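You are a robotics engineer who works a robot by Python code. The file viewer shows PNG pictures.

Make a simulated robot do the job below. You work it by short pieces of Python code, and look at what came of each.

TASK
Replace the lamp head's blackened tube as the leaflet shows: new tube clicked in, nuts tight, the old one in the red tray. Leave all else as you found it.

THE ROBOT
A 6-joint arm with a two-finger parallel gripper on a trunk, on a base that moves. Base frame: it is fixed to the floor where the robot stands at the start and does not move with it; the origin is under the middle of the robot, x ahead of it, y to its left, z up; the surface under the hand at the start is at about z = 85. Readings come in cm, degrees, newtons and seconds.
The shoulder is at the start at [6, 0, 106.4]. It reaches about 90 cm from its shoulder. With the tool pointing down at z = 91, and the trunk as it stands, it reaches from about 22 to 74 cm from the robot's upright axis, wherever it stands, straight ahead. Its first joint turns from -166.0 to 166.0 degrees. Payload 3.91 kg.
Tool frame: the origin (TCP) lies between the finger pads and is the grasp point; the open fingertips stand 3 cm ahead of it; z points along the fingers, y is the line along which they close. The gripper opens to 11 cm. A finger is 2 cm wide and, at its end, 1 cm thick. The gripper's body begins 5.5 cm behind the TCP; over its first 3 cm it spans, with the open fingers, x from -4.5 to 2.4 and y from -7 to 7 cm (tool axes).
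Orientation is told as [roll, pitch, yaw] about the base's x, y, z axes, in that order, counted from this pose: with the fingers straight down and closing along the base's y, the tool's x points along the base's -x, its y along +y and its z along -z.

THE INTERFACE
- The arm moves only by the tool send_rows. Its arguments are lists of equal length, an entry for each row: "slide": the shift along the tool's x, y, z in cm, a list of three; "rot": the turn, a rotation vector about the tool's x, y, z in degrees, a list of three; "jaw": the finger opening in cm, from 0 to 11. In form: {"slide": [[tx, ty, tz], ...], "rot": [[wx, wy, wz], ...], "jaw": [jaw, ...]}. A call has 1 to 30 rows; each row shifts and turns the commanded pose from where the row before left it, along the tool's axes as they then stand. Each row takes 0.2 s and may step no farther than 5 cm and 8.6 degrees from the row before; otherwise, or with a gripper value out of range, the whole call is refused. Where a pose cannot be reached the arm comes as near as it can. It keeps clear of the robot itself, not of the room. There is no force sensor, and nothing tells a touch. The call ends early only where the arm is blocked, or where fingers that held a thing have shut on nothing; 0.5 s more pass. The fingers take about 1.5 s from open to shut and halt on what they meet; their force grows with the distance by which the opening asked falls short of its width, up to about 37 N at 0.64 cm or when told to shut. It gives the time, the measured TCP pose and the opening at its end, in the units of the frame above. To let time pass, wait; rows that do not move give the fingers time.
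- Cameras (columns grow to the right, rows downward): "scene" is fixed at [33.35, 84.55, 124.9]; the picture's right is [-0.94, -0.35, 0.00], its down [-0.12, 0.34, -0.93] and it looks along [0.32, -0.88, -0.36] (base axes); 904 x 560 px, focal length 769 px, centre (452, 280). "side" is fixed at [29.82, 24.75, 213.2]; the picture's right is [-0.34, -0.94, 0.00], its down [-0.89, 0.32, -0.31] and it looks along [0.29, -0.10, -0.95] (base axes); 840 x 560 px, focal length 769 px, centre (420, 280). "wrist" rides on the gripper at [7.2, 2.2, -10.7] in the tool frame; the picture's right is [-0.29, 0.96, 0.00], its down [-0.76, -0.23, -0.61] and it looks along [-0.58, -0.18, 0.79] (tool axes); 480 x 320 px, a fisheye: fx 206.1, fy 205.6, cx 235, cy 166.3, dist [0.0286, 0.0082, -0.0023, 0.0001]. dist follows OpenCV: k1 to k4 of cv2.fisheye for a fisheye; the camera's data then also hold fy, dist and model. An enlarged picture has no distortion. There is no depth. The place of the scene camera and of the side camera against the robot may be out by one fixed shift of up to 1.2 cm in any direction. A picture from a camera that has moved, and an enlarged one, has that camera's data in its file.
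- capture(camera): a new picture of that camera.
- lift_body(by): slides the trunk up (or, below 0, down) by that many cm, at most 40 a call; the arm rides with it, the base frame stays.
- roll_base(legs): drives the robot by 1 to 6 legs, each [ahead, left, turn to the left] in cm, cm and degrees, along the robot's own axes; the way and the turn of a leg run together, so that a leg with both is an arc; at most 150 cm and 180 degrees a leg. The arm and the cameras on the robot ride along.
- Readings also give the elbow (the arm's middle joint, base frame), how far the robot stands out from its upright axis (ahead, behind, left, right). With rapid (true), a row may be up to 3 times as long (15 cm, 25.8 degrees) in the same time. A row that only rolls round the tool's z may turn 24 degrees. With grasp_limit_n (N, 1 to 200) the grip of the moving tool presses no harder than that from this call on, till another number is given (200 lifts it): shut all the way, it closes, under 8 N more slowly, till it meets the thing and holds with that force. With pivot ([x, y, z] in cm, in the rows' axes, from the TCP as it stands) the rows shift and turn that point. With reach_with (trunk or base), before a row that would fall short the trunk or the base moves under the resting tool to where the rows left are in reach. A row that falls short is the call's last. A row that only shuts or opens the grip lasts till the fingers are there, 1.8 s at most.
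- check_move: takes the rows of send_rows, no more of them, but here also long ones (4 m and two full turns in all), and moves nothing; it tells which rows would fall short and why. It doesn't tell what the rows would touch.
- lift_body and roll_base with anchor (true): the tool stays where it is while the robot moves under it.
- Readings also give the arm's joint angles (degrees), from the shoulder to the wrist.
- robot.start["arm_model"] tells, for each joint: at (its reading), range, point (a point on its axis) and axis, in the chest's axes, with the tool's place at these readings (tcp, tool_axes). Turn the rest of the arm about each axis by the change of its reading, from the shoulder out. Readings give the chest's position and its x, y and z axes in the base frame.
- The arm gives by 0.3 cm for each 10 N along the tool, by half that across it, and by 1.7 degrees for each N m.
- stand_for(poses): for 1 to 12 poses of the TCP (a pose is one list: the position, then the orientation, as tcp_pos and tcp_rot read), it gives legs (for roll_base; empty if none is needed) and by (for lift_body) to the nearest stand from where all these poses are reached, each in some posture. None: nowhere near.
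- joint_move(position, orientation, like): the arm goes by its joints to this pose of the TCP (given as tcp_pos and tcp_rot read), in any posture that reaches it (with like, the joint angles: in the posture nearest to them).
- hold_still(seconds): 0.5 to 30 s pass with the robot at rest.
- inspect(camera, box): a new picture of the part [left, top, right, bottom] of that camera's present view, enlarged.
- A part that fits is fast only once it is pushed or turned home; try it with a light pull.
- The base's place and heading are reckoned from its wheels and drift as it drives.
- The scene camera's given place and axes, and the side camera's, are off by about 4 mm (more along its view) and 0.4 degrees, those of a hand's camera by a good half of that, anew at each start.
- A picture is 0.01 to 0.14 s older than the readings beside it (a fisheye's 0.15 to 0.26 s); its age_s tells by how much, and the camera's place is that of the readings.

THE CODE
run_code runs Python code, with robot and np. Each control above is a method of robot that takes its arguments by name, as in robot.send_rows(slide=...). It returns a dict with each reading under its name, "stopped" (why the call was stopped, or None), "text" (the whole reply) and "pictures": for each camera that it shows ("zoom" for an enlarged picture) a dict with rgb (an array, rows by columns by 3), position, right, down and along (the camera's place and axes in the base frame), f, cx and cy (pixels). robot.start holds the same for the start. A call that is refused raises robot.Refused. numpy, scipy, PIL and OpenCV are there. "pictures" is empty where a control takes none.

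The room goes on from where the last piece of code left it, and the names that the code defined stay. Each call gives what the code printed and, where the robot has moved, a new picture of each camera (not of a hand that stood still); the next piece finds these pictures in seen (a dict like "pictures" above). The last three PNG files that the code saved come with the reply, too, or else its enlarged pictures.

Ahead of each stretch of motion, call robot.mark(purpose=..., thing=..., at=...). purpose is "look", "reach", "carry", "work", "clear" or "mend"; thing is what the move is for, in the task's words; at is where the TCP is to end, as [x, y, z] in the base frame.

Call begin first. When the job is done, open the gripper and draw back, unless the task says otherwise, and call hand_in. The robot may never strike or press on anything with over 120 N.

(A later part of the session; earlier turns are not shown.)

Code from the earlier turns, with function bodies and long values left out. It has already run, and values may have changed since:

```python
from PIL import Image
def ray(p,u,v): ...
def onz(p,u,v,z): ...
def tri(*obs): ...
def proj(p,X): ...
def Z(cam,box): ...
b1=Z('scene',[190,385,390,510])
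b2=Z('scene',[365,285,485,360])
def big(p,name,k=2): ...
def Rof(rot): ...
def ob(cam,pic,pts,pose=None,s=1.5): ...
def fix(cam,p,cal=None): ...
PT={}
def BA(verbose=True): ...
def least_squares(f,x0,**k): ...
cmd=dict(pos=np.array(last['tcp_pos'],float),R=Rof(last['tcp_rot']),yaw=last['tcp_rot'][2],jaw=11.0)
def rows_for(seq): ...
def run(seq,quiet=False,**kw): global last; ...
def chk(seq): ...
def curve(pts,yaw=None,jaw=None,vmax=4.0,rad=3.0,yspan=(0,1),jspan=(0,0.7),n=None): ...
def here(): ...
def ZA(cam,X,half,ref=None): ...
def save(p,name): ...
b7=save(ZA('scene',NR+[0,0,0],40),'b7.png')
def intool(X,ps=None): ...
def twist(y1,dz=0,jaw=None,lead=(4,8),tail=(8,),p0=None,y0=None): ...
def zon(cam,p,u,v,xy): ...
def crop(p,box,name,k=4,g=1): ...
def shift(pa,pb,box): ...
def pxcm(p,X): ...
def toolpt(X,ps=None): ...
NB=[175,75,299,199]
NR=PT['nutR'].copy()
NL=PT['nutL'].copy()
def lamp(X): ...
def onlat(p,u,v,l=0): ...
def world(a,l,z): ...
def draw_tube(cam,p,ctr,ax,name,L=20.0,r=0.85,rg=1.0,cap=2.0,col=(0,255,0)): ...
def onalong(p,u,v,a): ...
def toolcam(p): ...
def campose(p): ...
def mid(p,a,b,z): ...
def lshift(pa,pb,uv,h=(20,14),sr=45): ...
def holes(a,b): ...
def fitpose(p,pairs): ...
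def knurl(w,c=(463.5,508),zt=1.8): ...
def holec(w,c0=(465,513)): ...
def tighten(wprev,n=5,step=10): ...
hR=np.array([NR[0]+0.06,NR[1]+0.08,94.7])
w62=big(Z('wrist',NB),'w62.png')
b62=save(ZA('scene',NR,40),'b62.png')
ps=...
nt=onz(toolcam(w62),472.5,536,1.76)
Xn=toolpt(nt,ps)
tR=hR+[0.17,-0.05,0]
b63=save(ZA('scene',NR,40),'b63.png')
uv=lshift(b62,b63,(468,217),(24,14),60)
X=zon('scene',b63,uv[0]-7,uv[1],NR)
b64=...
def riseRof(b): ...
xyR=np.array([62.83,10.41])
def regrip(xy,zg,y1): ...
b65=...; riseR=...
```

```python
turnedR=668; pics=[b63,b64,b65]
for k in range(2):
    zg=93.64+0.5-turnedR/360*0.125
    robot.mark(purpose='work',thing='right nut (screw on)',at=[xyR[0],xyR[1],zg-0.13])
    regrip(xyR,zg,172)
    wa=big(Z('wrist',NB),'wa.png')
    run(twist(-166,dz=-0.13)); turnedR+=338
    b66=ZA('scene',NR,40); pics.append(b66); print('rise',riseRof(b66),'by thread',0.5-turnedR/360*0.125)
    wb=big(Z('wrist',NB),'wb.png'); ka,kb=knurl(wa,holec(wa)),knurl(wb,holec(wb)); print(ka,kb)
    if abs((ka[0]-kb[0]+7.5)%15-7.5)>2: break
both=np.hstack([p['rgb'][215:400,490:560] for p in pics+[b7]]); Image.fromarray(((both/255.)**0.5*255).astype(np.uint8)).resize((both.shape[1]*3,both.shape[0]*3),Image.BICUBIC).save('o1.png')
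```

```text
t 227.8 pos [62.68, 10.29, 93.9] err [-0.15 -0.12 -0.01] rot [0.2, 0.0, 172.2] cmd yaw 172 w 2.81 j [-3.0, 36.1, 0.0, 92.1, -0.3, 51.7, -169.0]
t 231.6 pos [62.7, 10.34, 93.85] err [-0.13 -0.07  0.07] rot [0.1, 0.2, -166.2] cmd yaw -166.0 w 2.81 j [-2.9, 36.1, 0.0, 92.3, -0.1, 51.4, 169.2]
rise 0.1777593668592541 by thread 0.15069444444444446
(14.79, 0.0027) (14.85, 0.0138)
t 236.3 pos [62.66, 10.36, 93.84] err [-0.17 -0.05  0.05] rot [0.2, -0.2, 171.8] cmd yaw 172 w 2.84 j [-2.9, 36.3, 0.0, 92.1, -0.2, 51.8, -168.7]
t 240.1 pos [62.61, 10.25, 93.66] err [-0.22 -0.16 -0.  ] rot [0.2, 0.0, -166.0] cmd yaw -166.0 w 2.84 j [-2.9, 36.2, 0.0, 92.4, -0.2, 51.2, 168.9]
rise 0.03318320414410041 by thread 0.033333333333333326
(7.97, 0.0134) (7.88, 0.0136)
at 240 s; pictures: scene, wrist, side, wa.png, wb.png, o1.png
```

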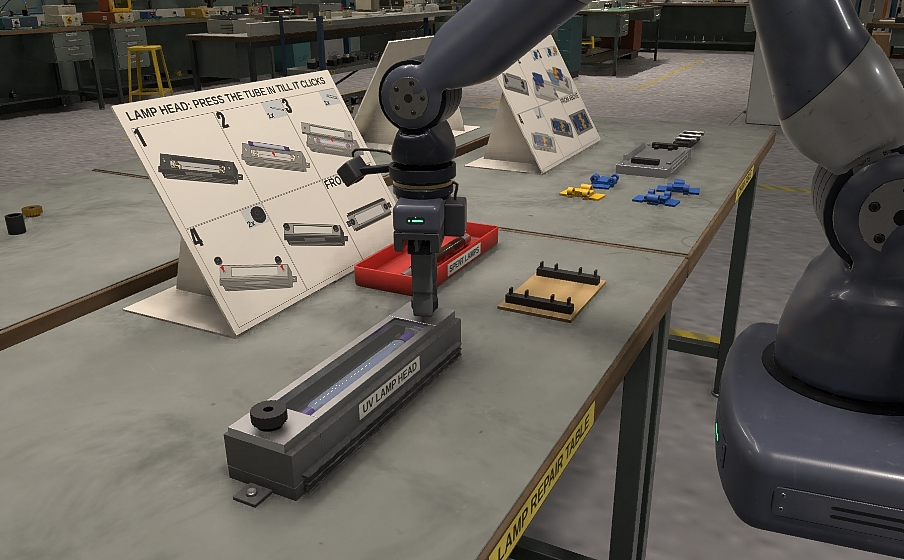

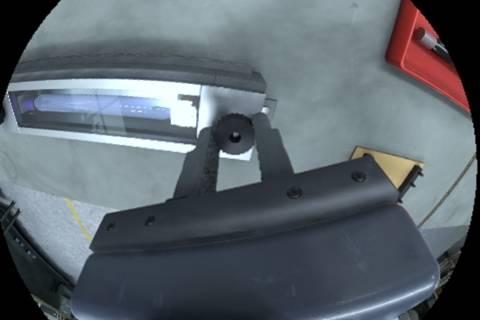

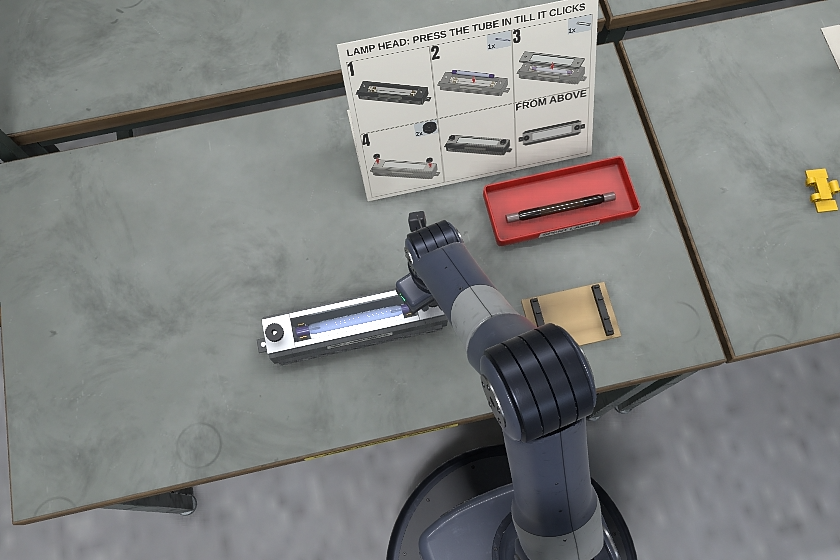

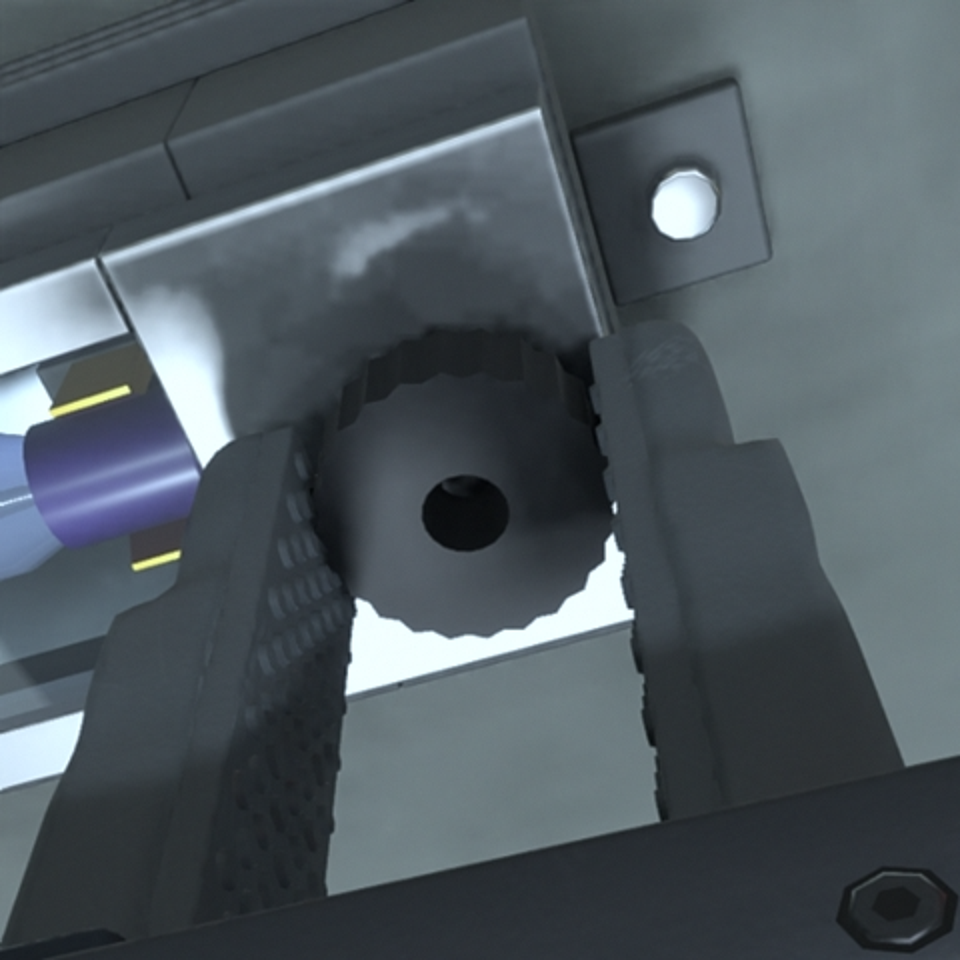

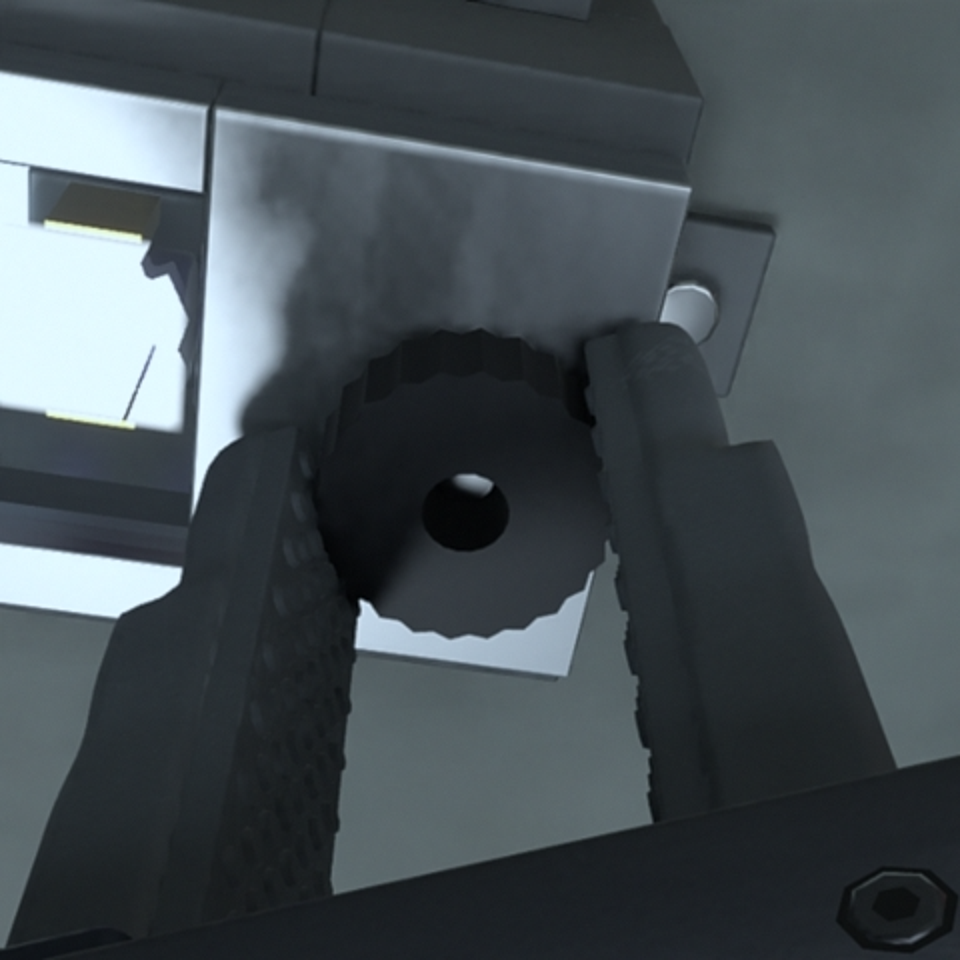

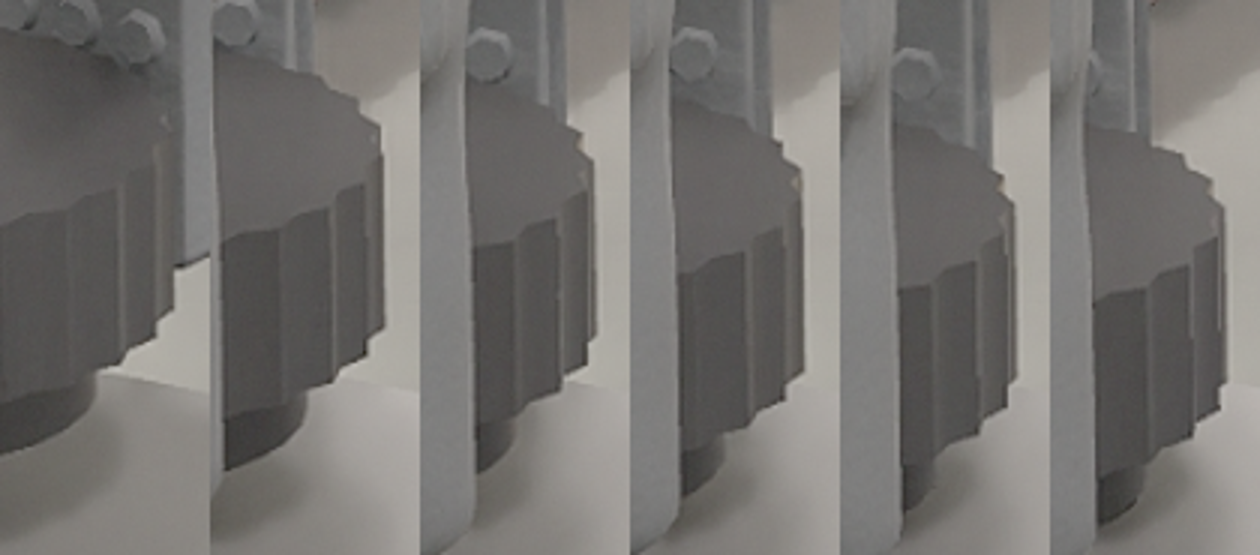

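```python
zg=93.66
robot.mark(purpose='work',thing='right nut (tighten)',at=[xyR[0],xyR[1],zg-0.04])
regrip(xyR,zg,36)
wa=big(Z('wrist',NB),'wa.png')
run(twist(36-131,dz=-0.04,tail=(8,8,7,6,5,4,3)))
wb=big(Z('wrist',NB),'wb.png'); print(knurl(wa,holec(wa)),knurl(wb,holec(wb)))
wd=tighten(wb,5)
```

```text
t 243.6 pos [62.65, 10.25, 93.64] err [-0.18 -0.16 -0.02] rot [0.0, 0.1, 36.1] cmd yaw 36 w 2.8 j [-2.8, 36.4, 0.0, 92.2, -0.1, 51.4, -33.1]
t 246.7 pos [62.77, 10.22, 93.62] err [-0.06 -0.19  0.  ] rot [-0.2, 0.1, -94.1] cmd yaw -95.0 w 2.84 j [-2.7, 36.4, 0.0, 92.2, 0.2, 51.4, 96.7]
(14.94, 0.0137) (11.2, 0.014)
yaw -105.0 slip 9.8 lag 0.7 (np.float64(467.0), np.float64(517.5)) 2.88
at 248 s; pictures: scene, wrist, side, wa.png, wb.png, wd.png
```

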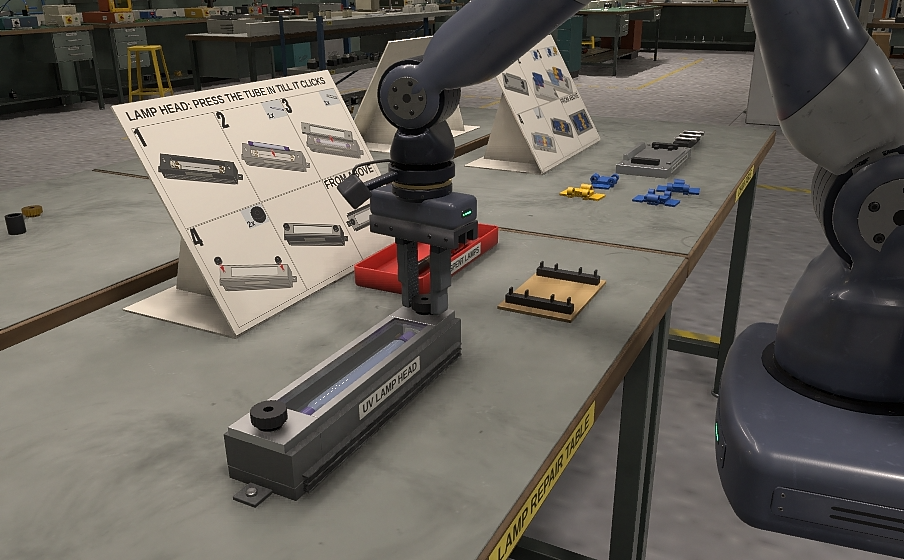

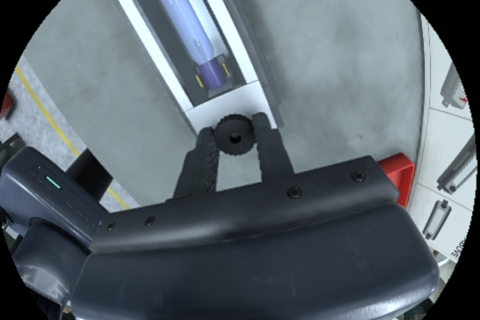

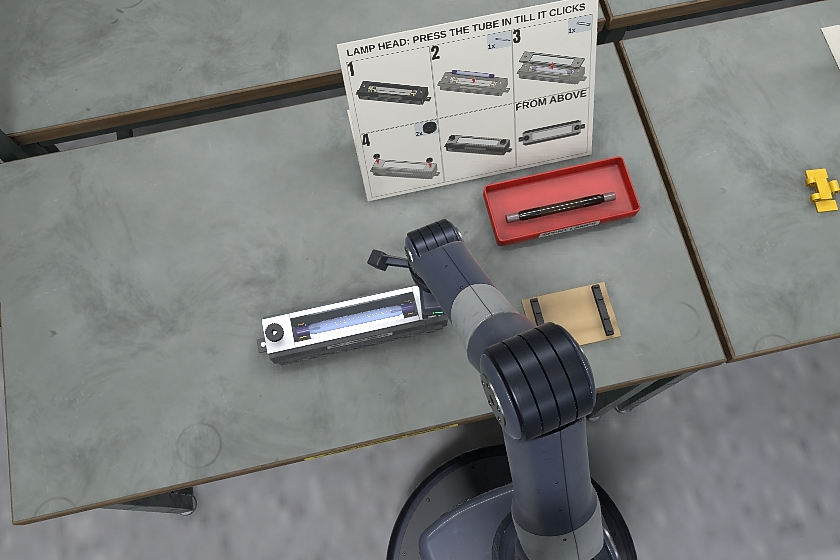

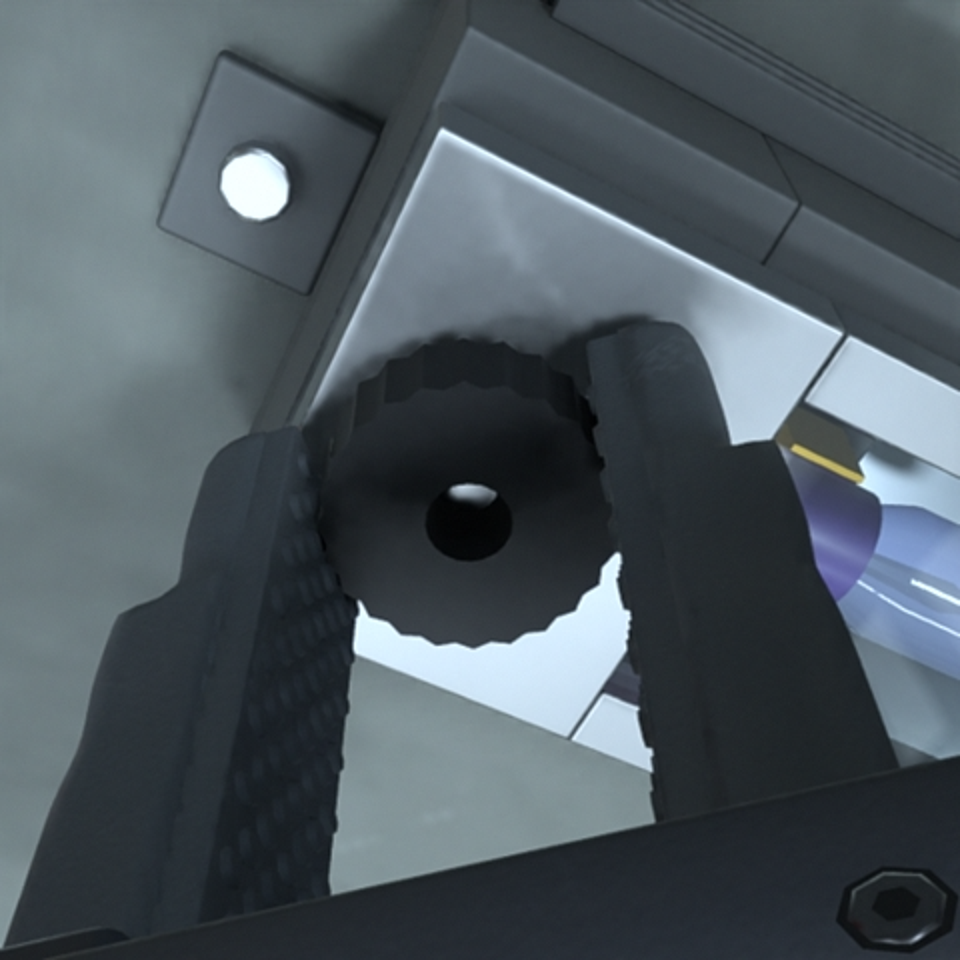

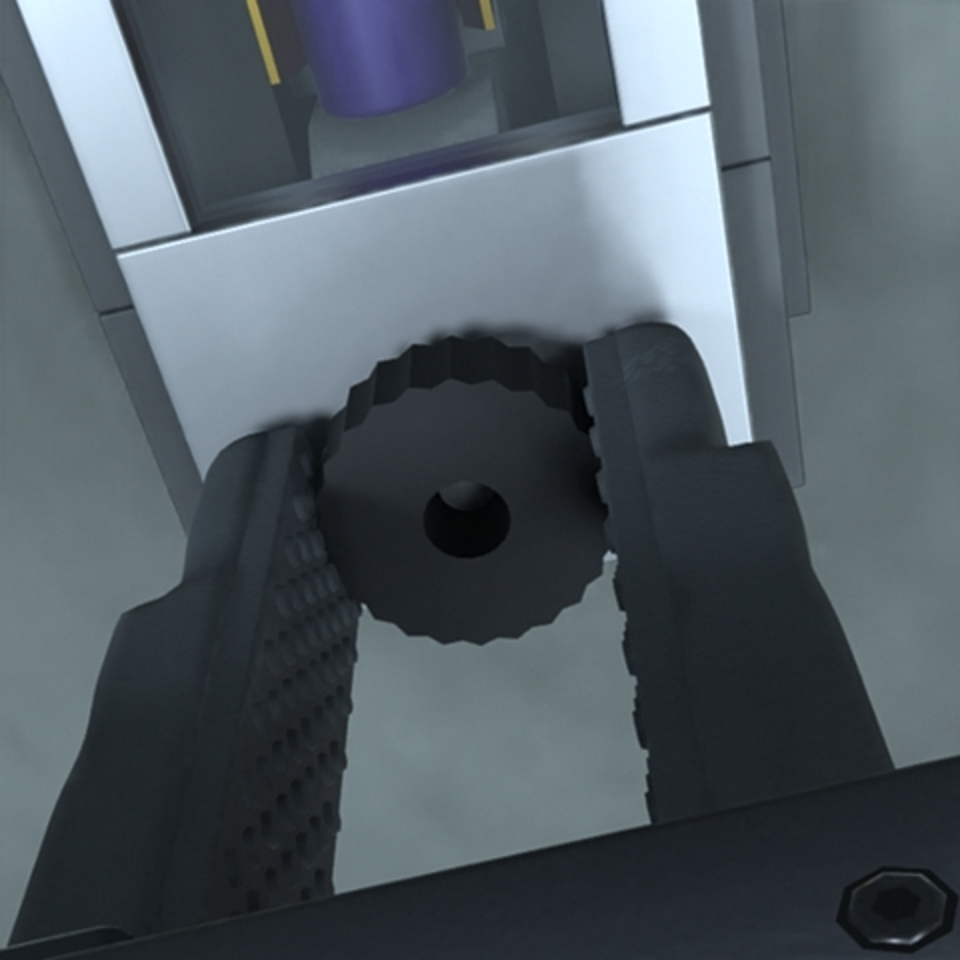

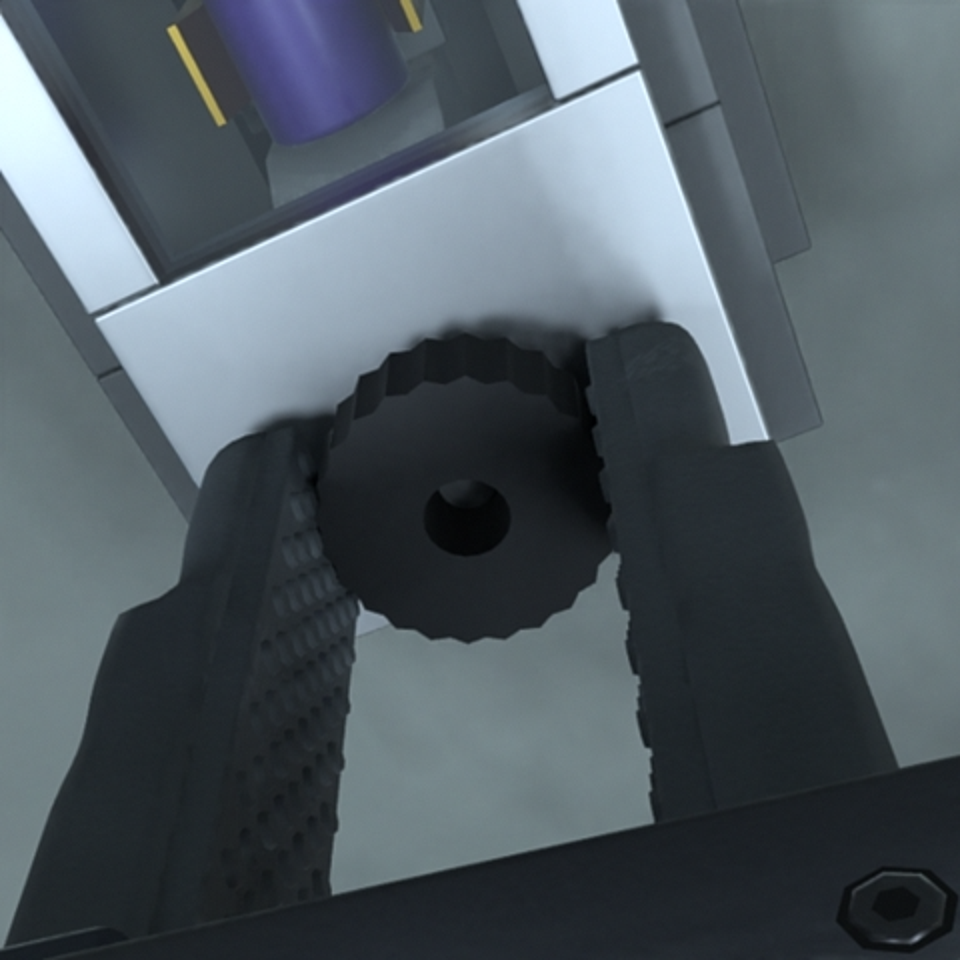

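```python
p=cmd['pos']; end=[52,2,110]
robot.mark(purpose='clear',thing='right nut',at=end)
run([(p,cmd['yaw'],4.6)]+(lambda: (cmd.update(jaw=4.6),curve([[p[0],p[1],101],end],jaw=11,rad=4,jspan=(0.2,0.85)))[1])())
f1=Z('scene',[365,285,485,360]); f2=Z('scene',[190,385,390,510])
print('right nut vs start (px)',np.array(lshift(b2,f1,(450,103),(40,18),20))-(450,103),pxcm(b2,NR))
print('left nut vs start (px)',np.array(lshift(b1,f2,(355,107),(34,20),20))-(355,107),pxcm(b1,NL))
save(f1,'f1.png'); save(Z('scene',[190,205,680,509]),'f2.png'); save(Z('side',[240,130,660,410]),'f3.png');
```

```text
t 251.0 pos [51.8, 1.89, 110.18] err [-0.2  -0.11  0.18] rot [-0.1, 0.2, -104.9] cmd yaw -105.0 w 11.04 j [10.9, 7.7, 0.0, 98.5, 0.1, 73.9, 94.0]
right nut vs start (px) [0.03 0.15] 62.59977254644387
left nut vs start (px) [0.01 0.08] 47.710745186665804
at 251 s; pictures: scene, wrist, side, f1.png, f2.png, f3.png
```

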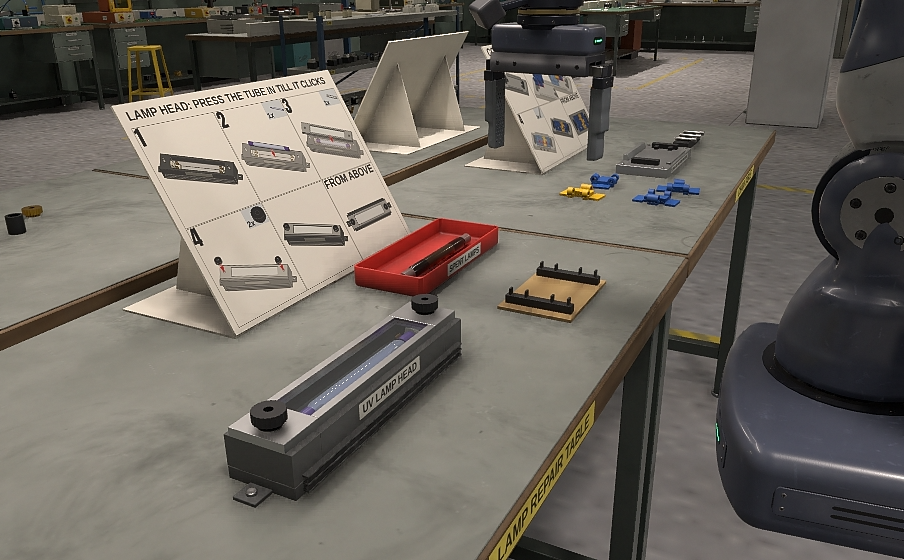

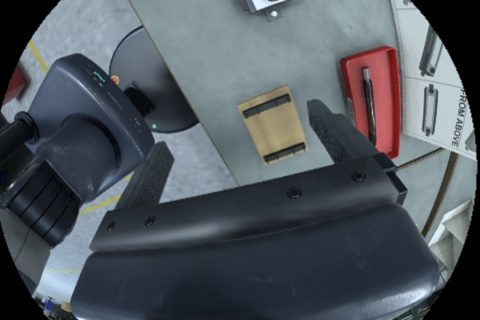

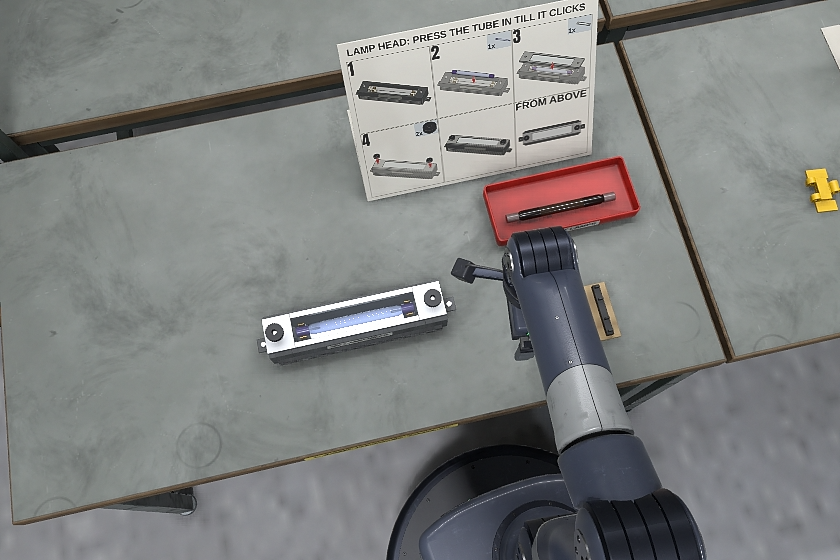

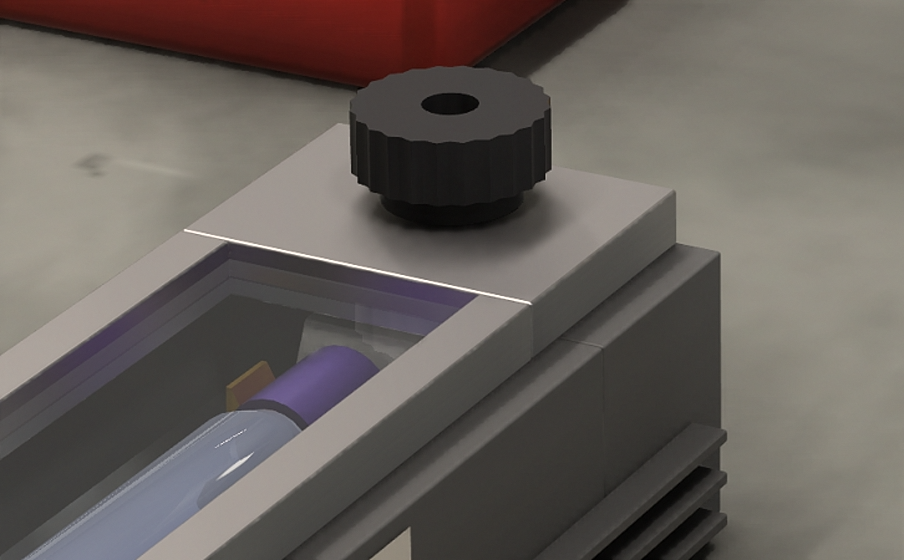

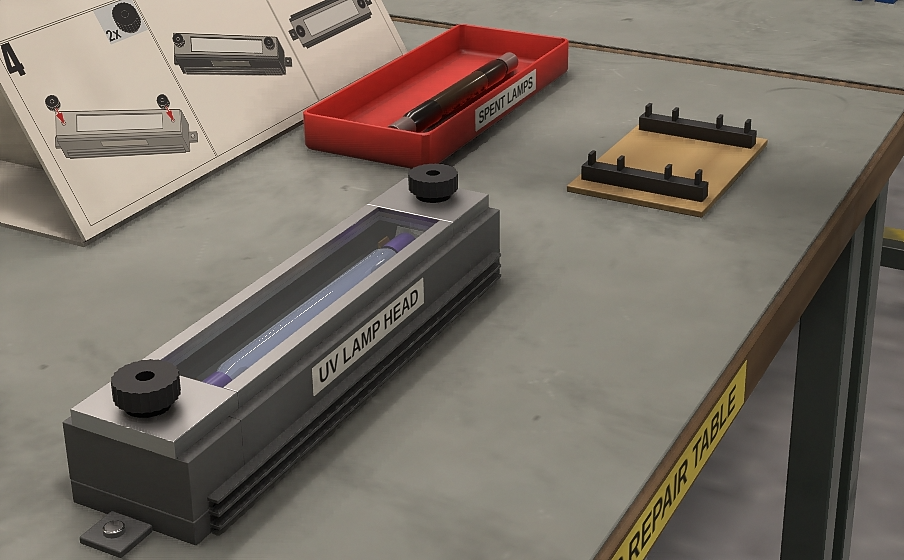

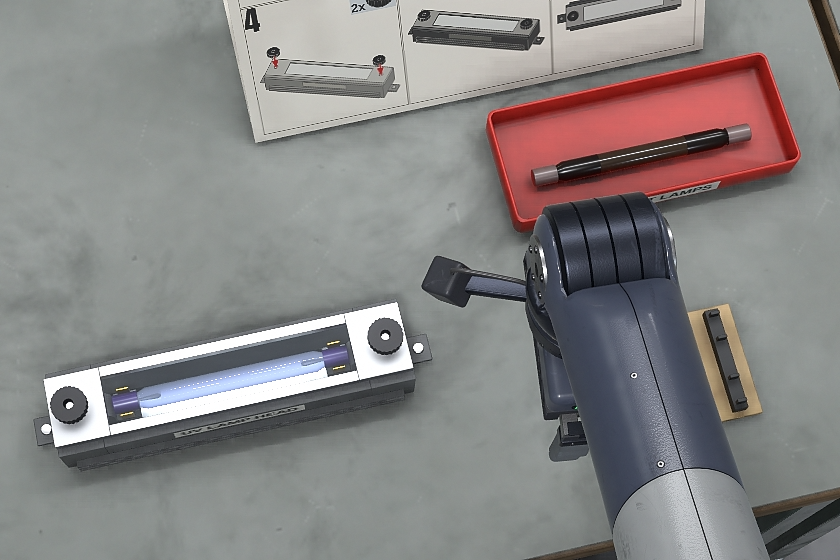

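Request:
hand_in()

```text
Handed in.
```

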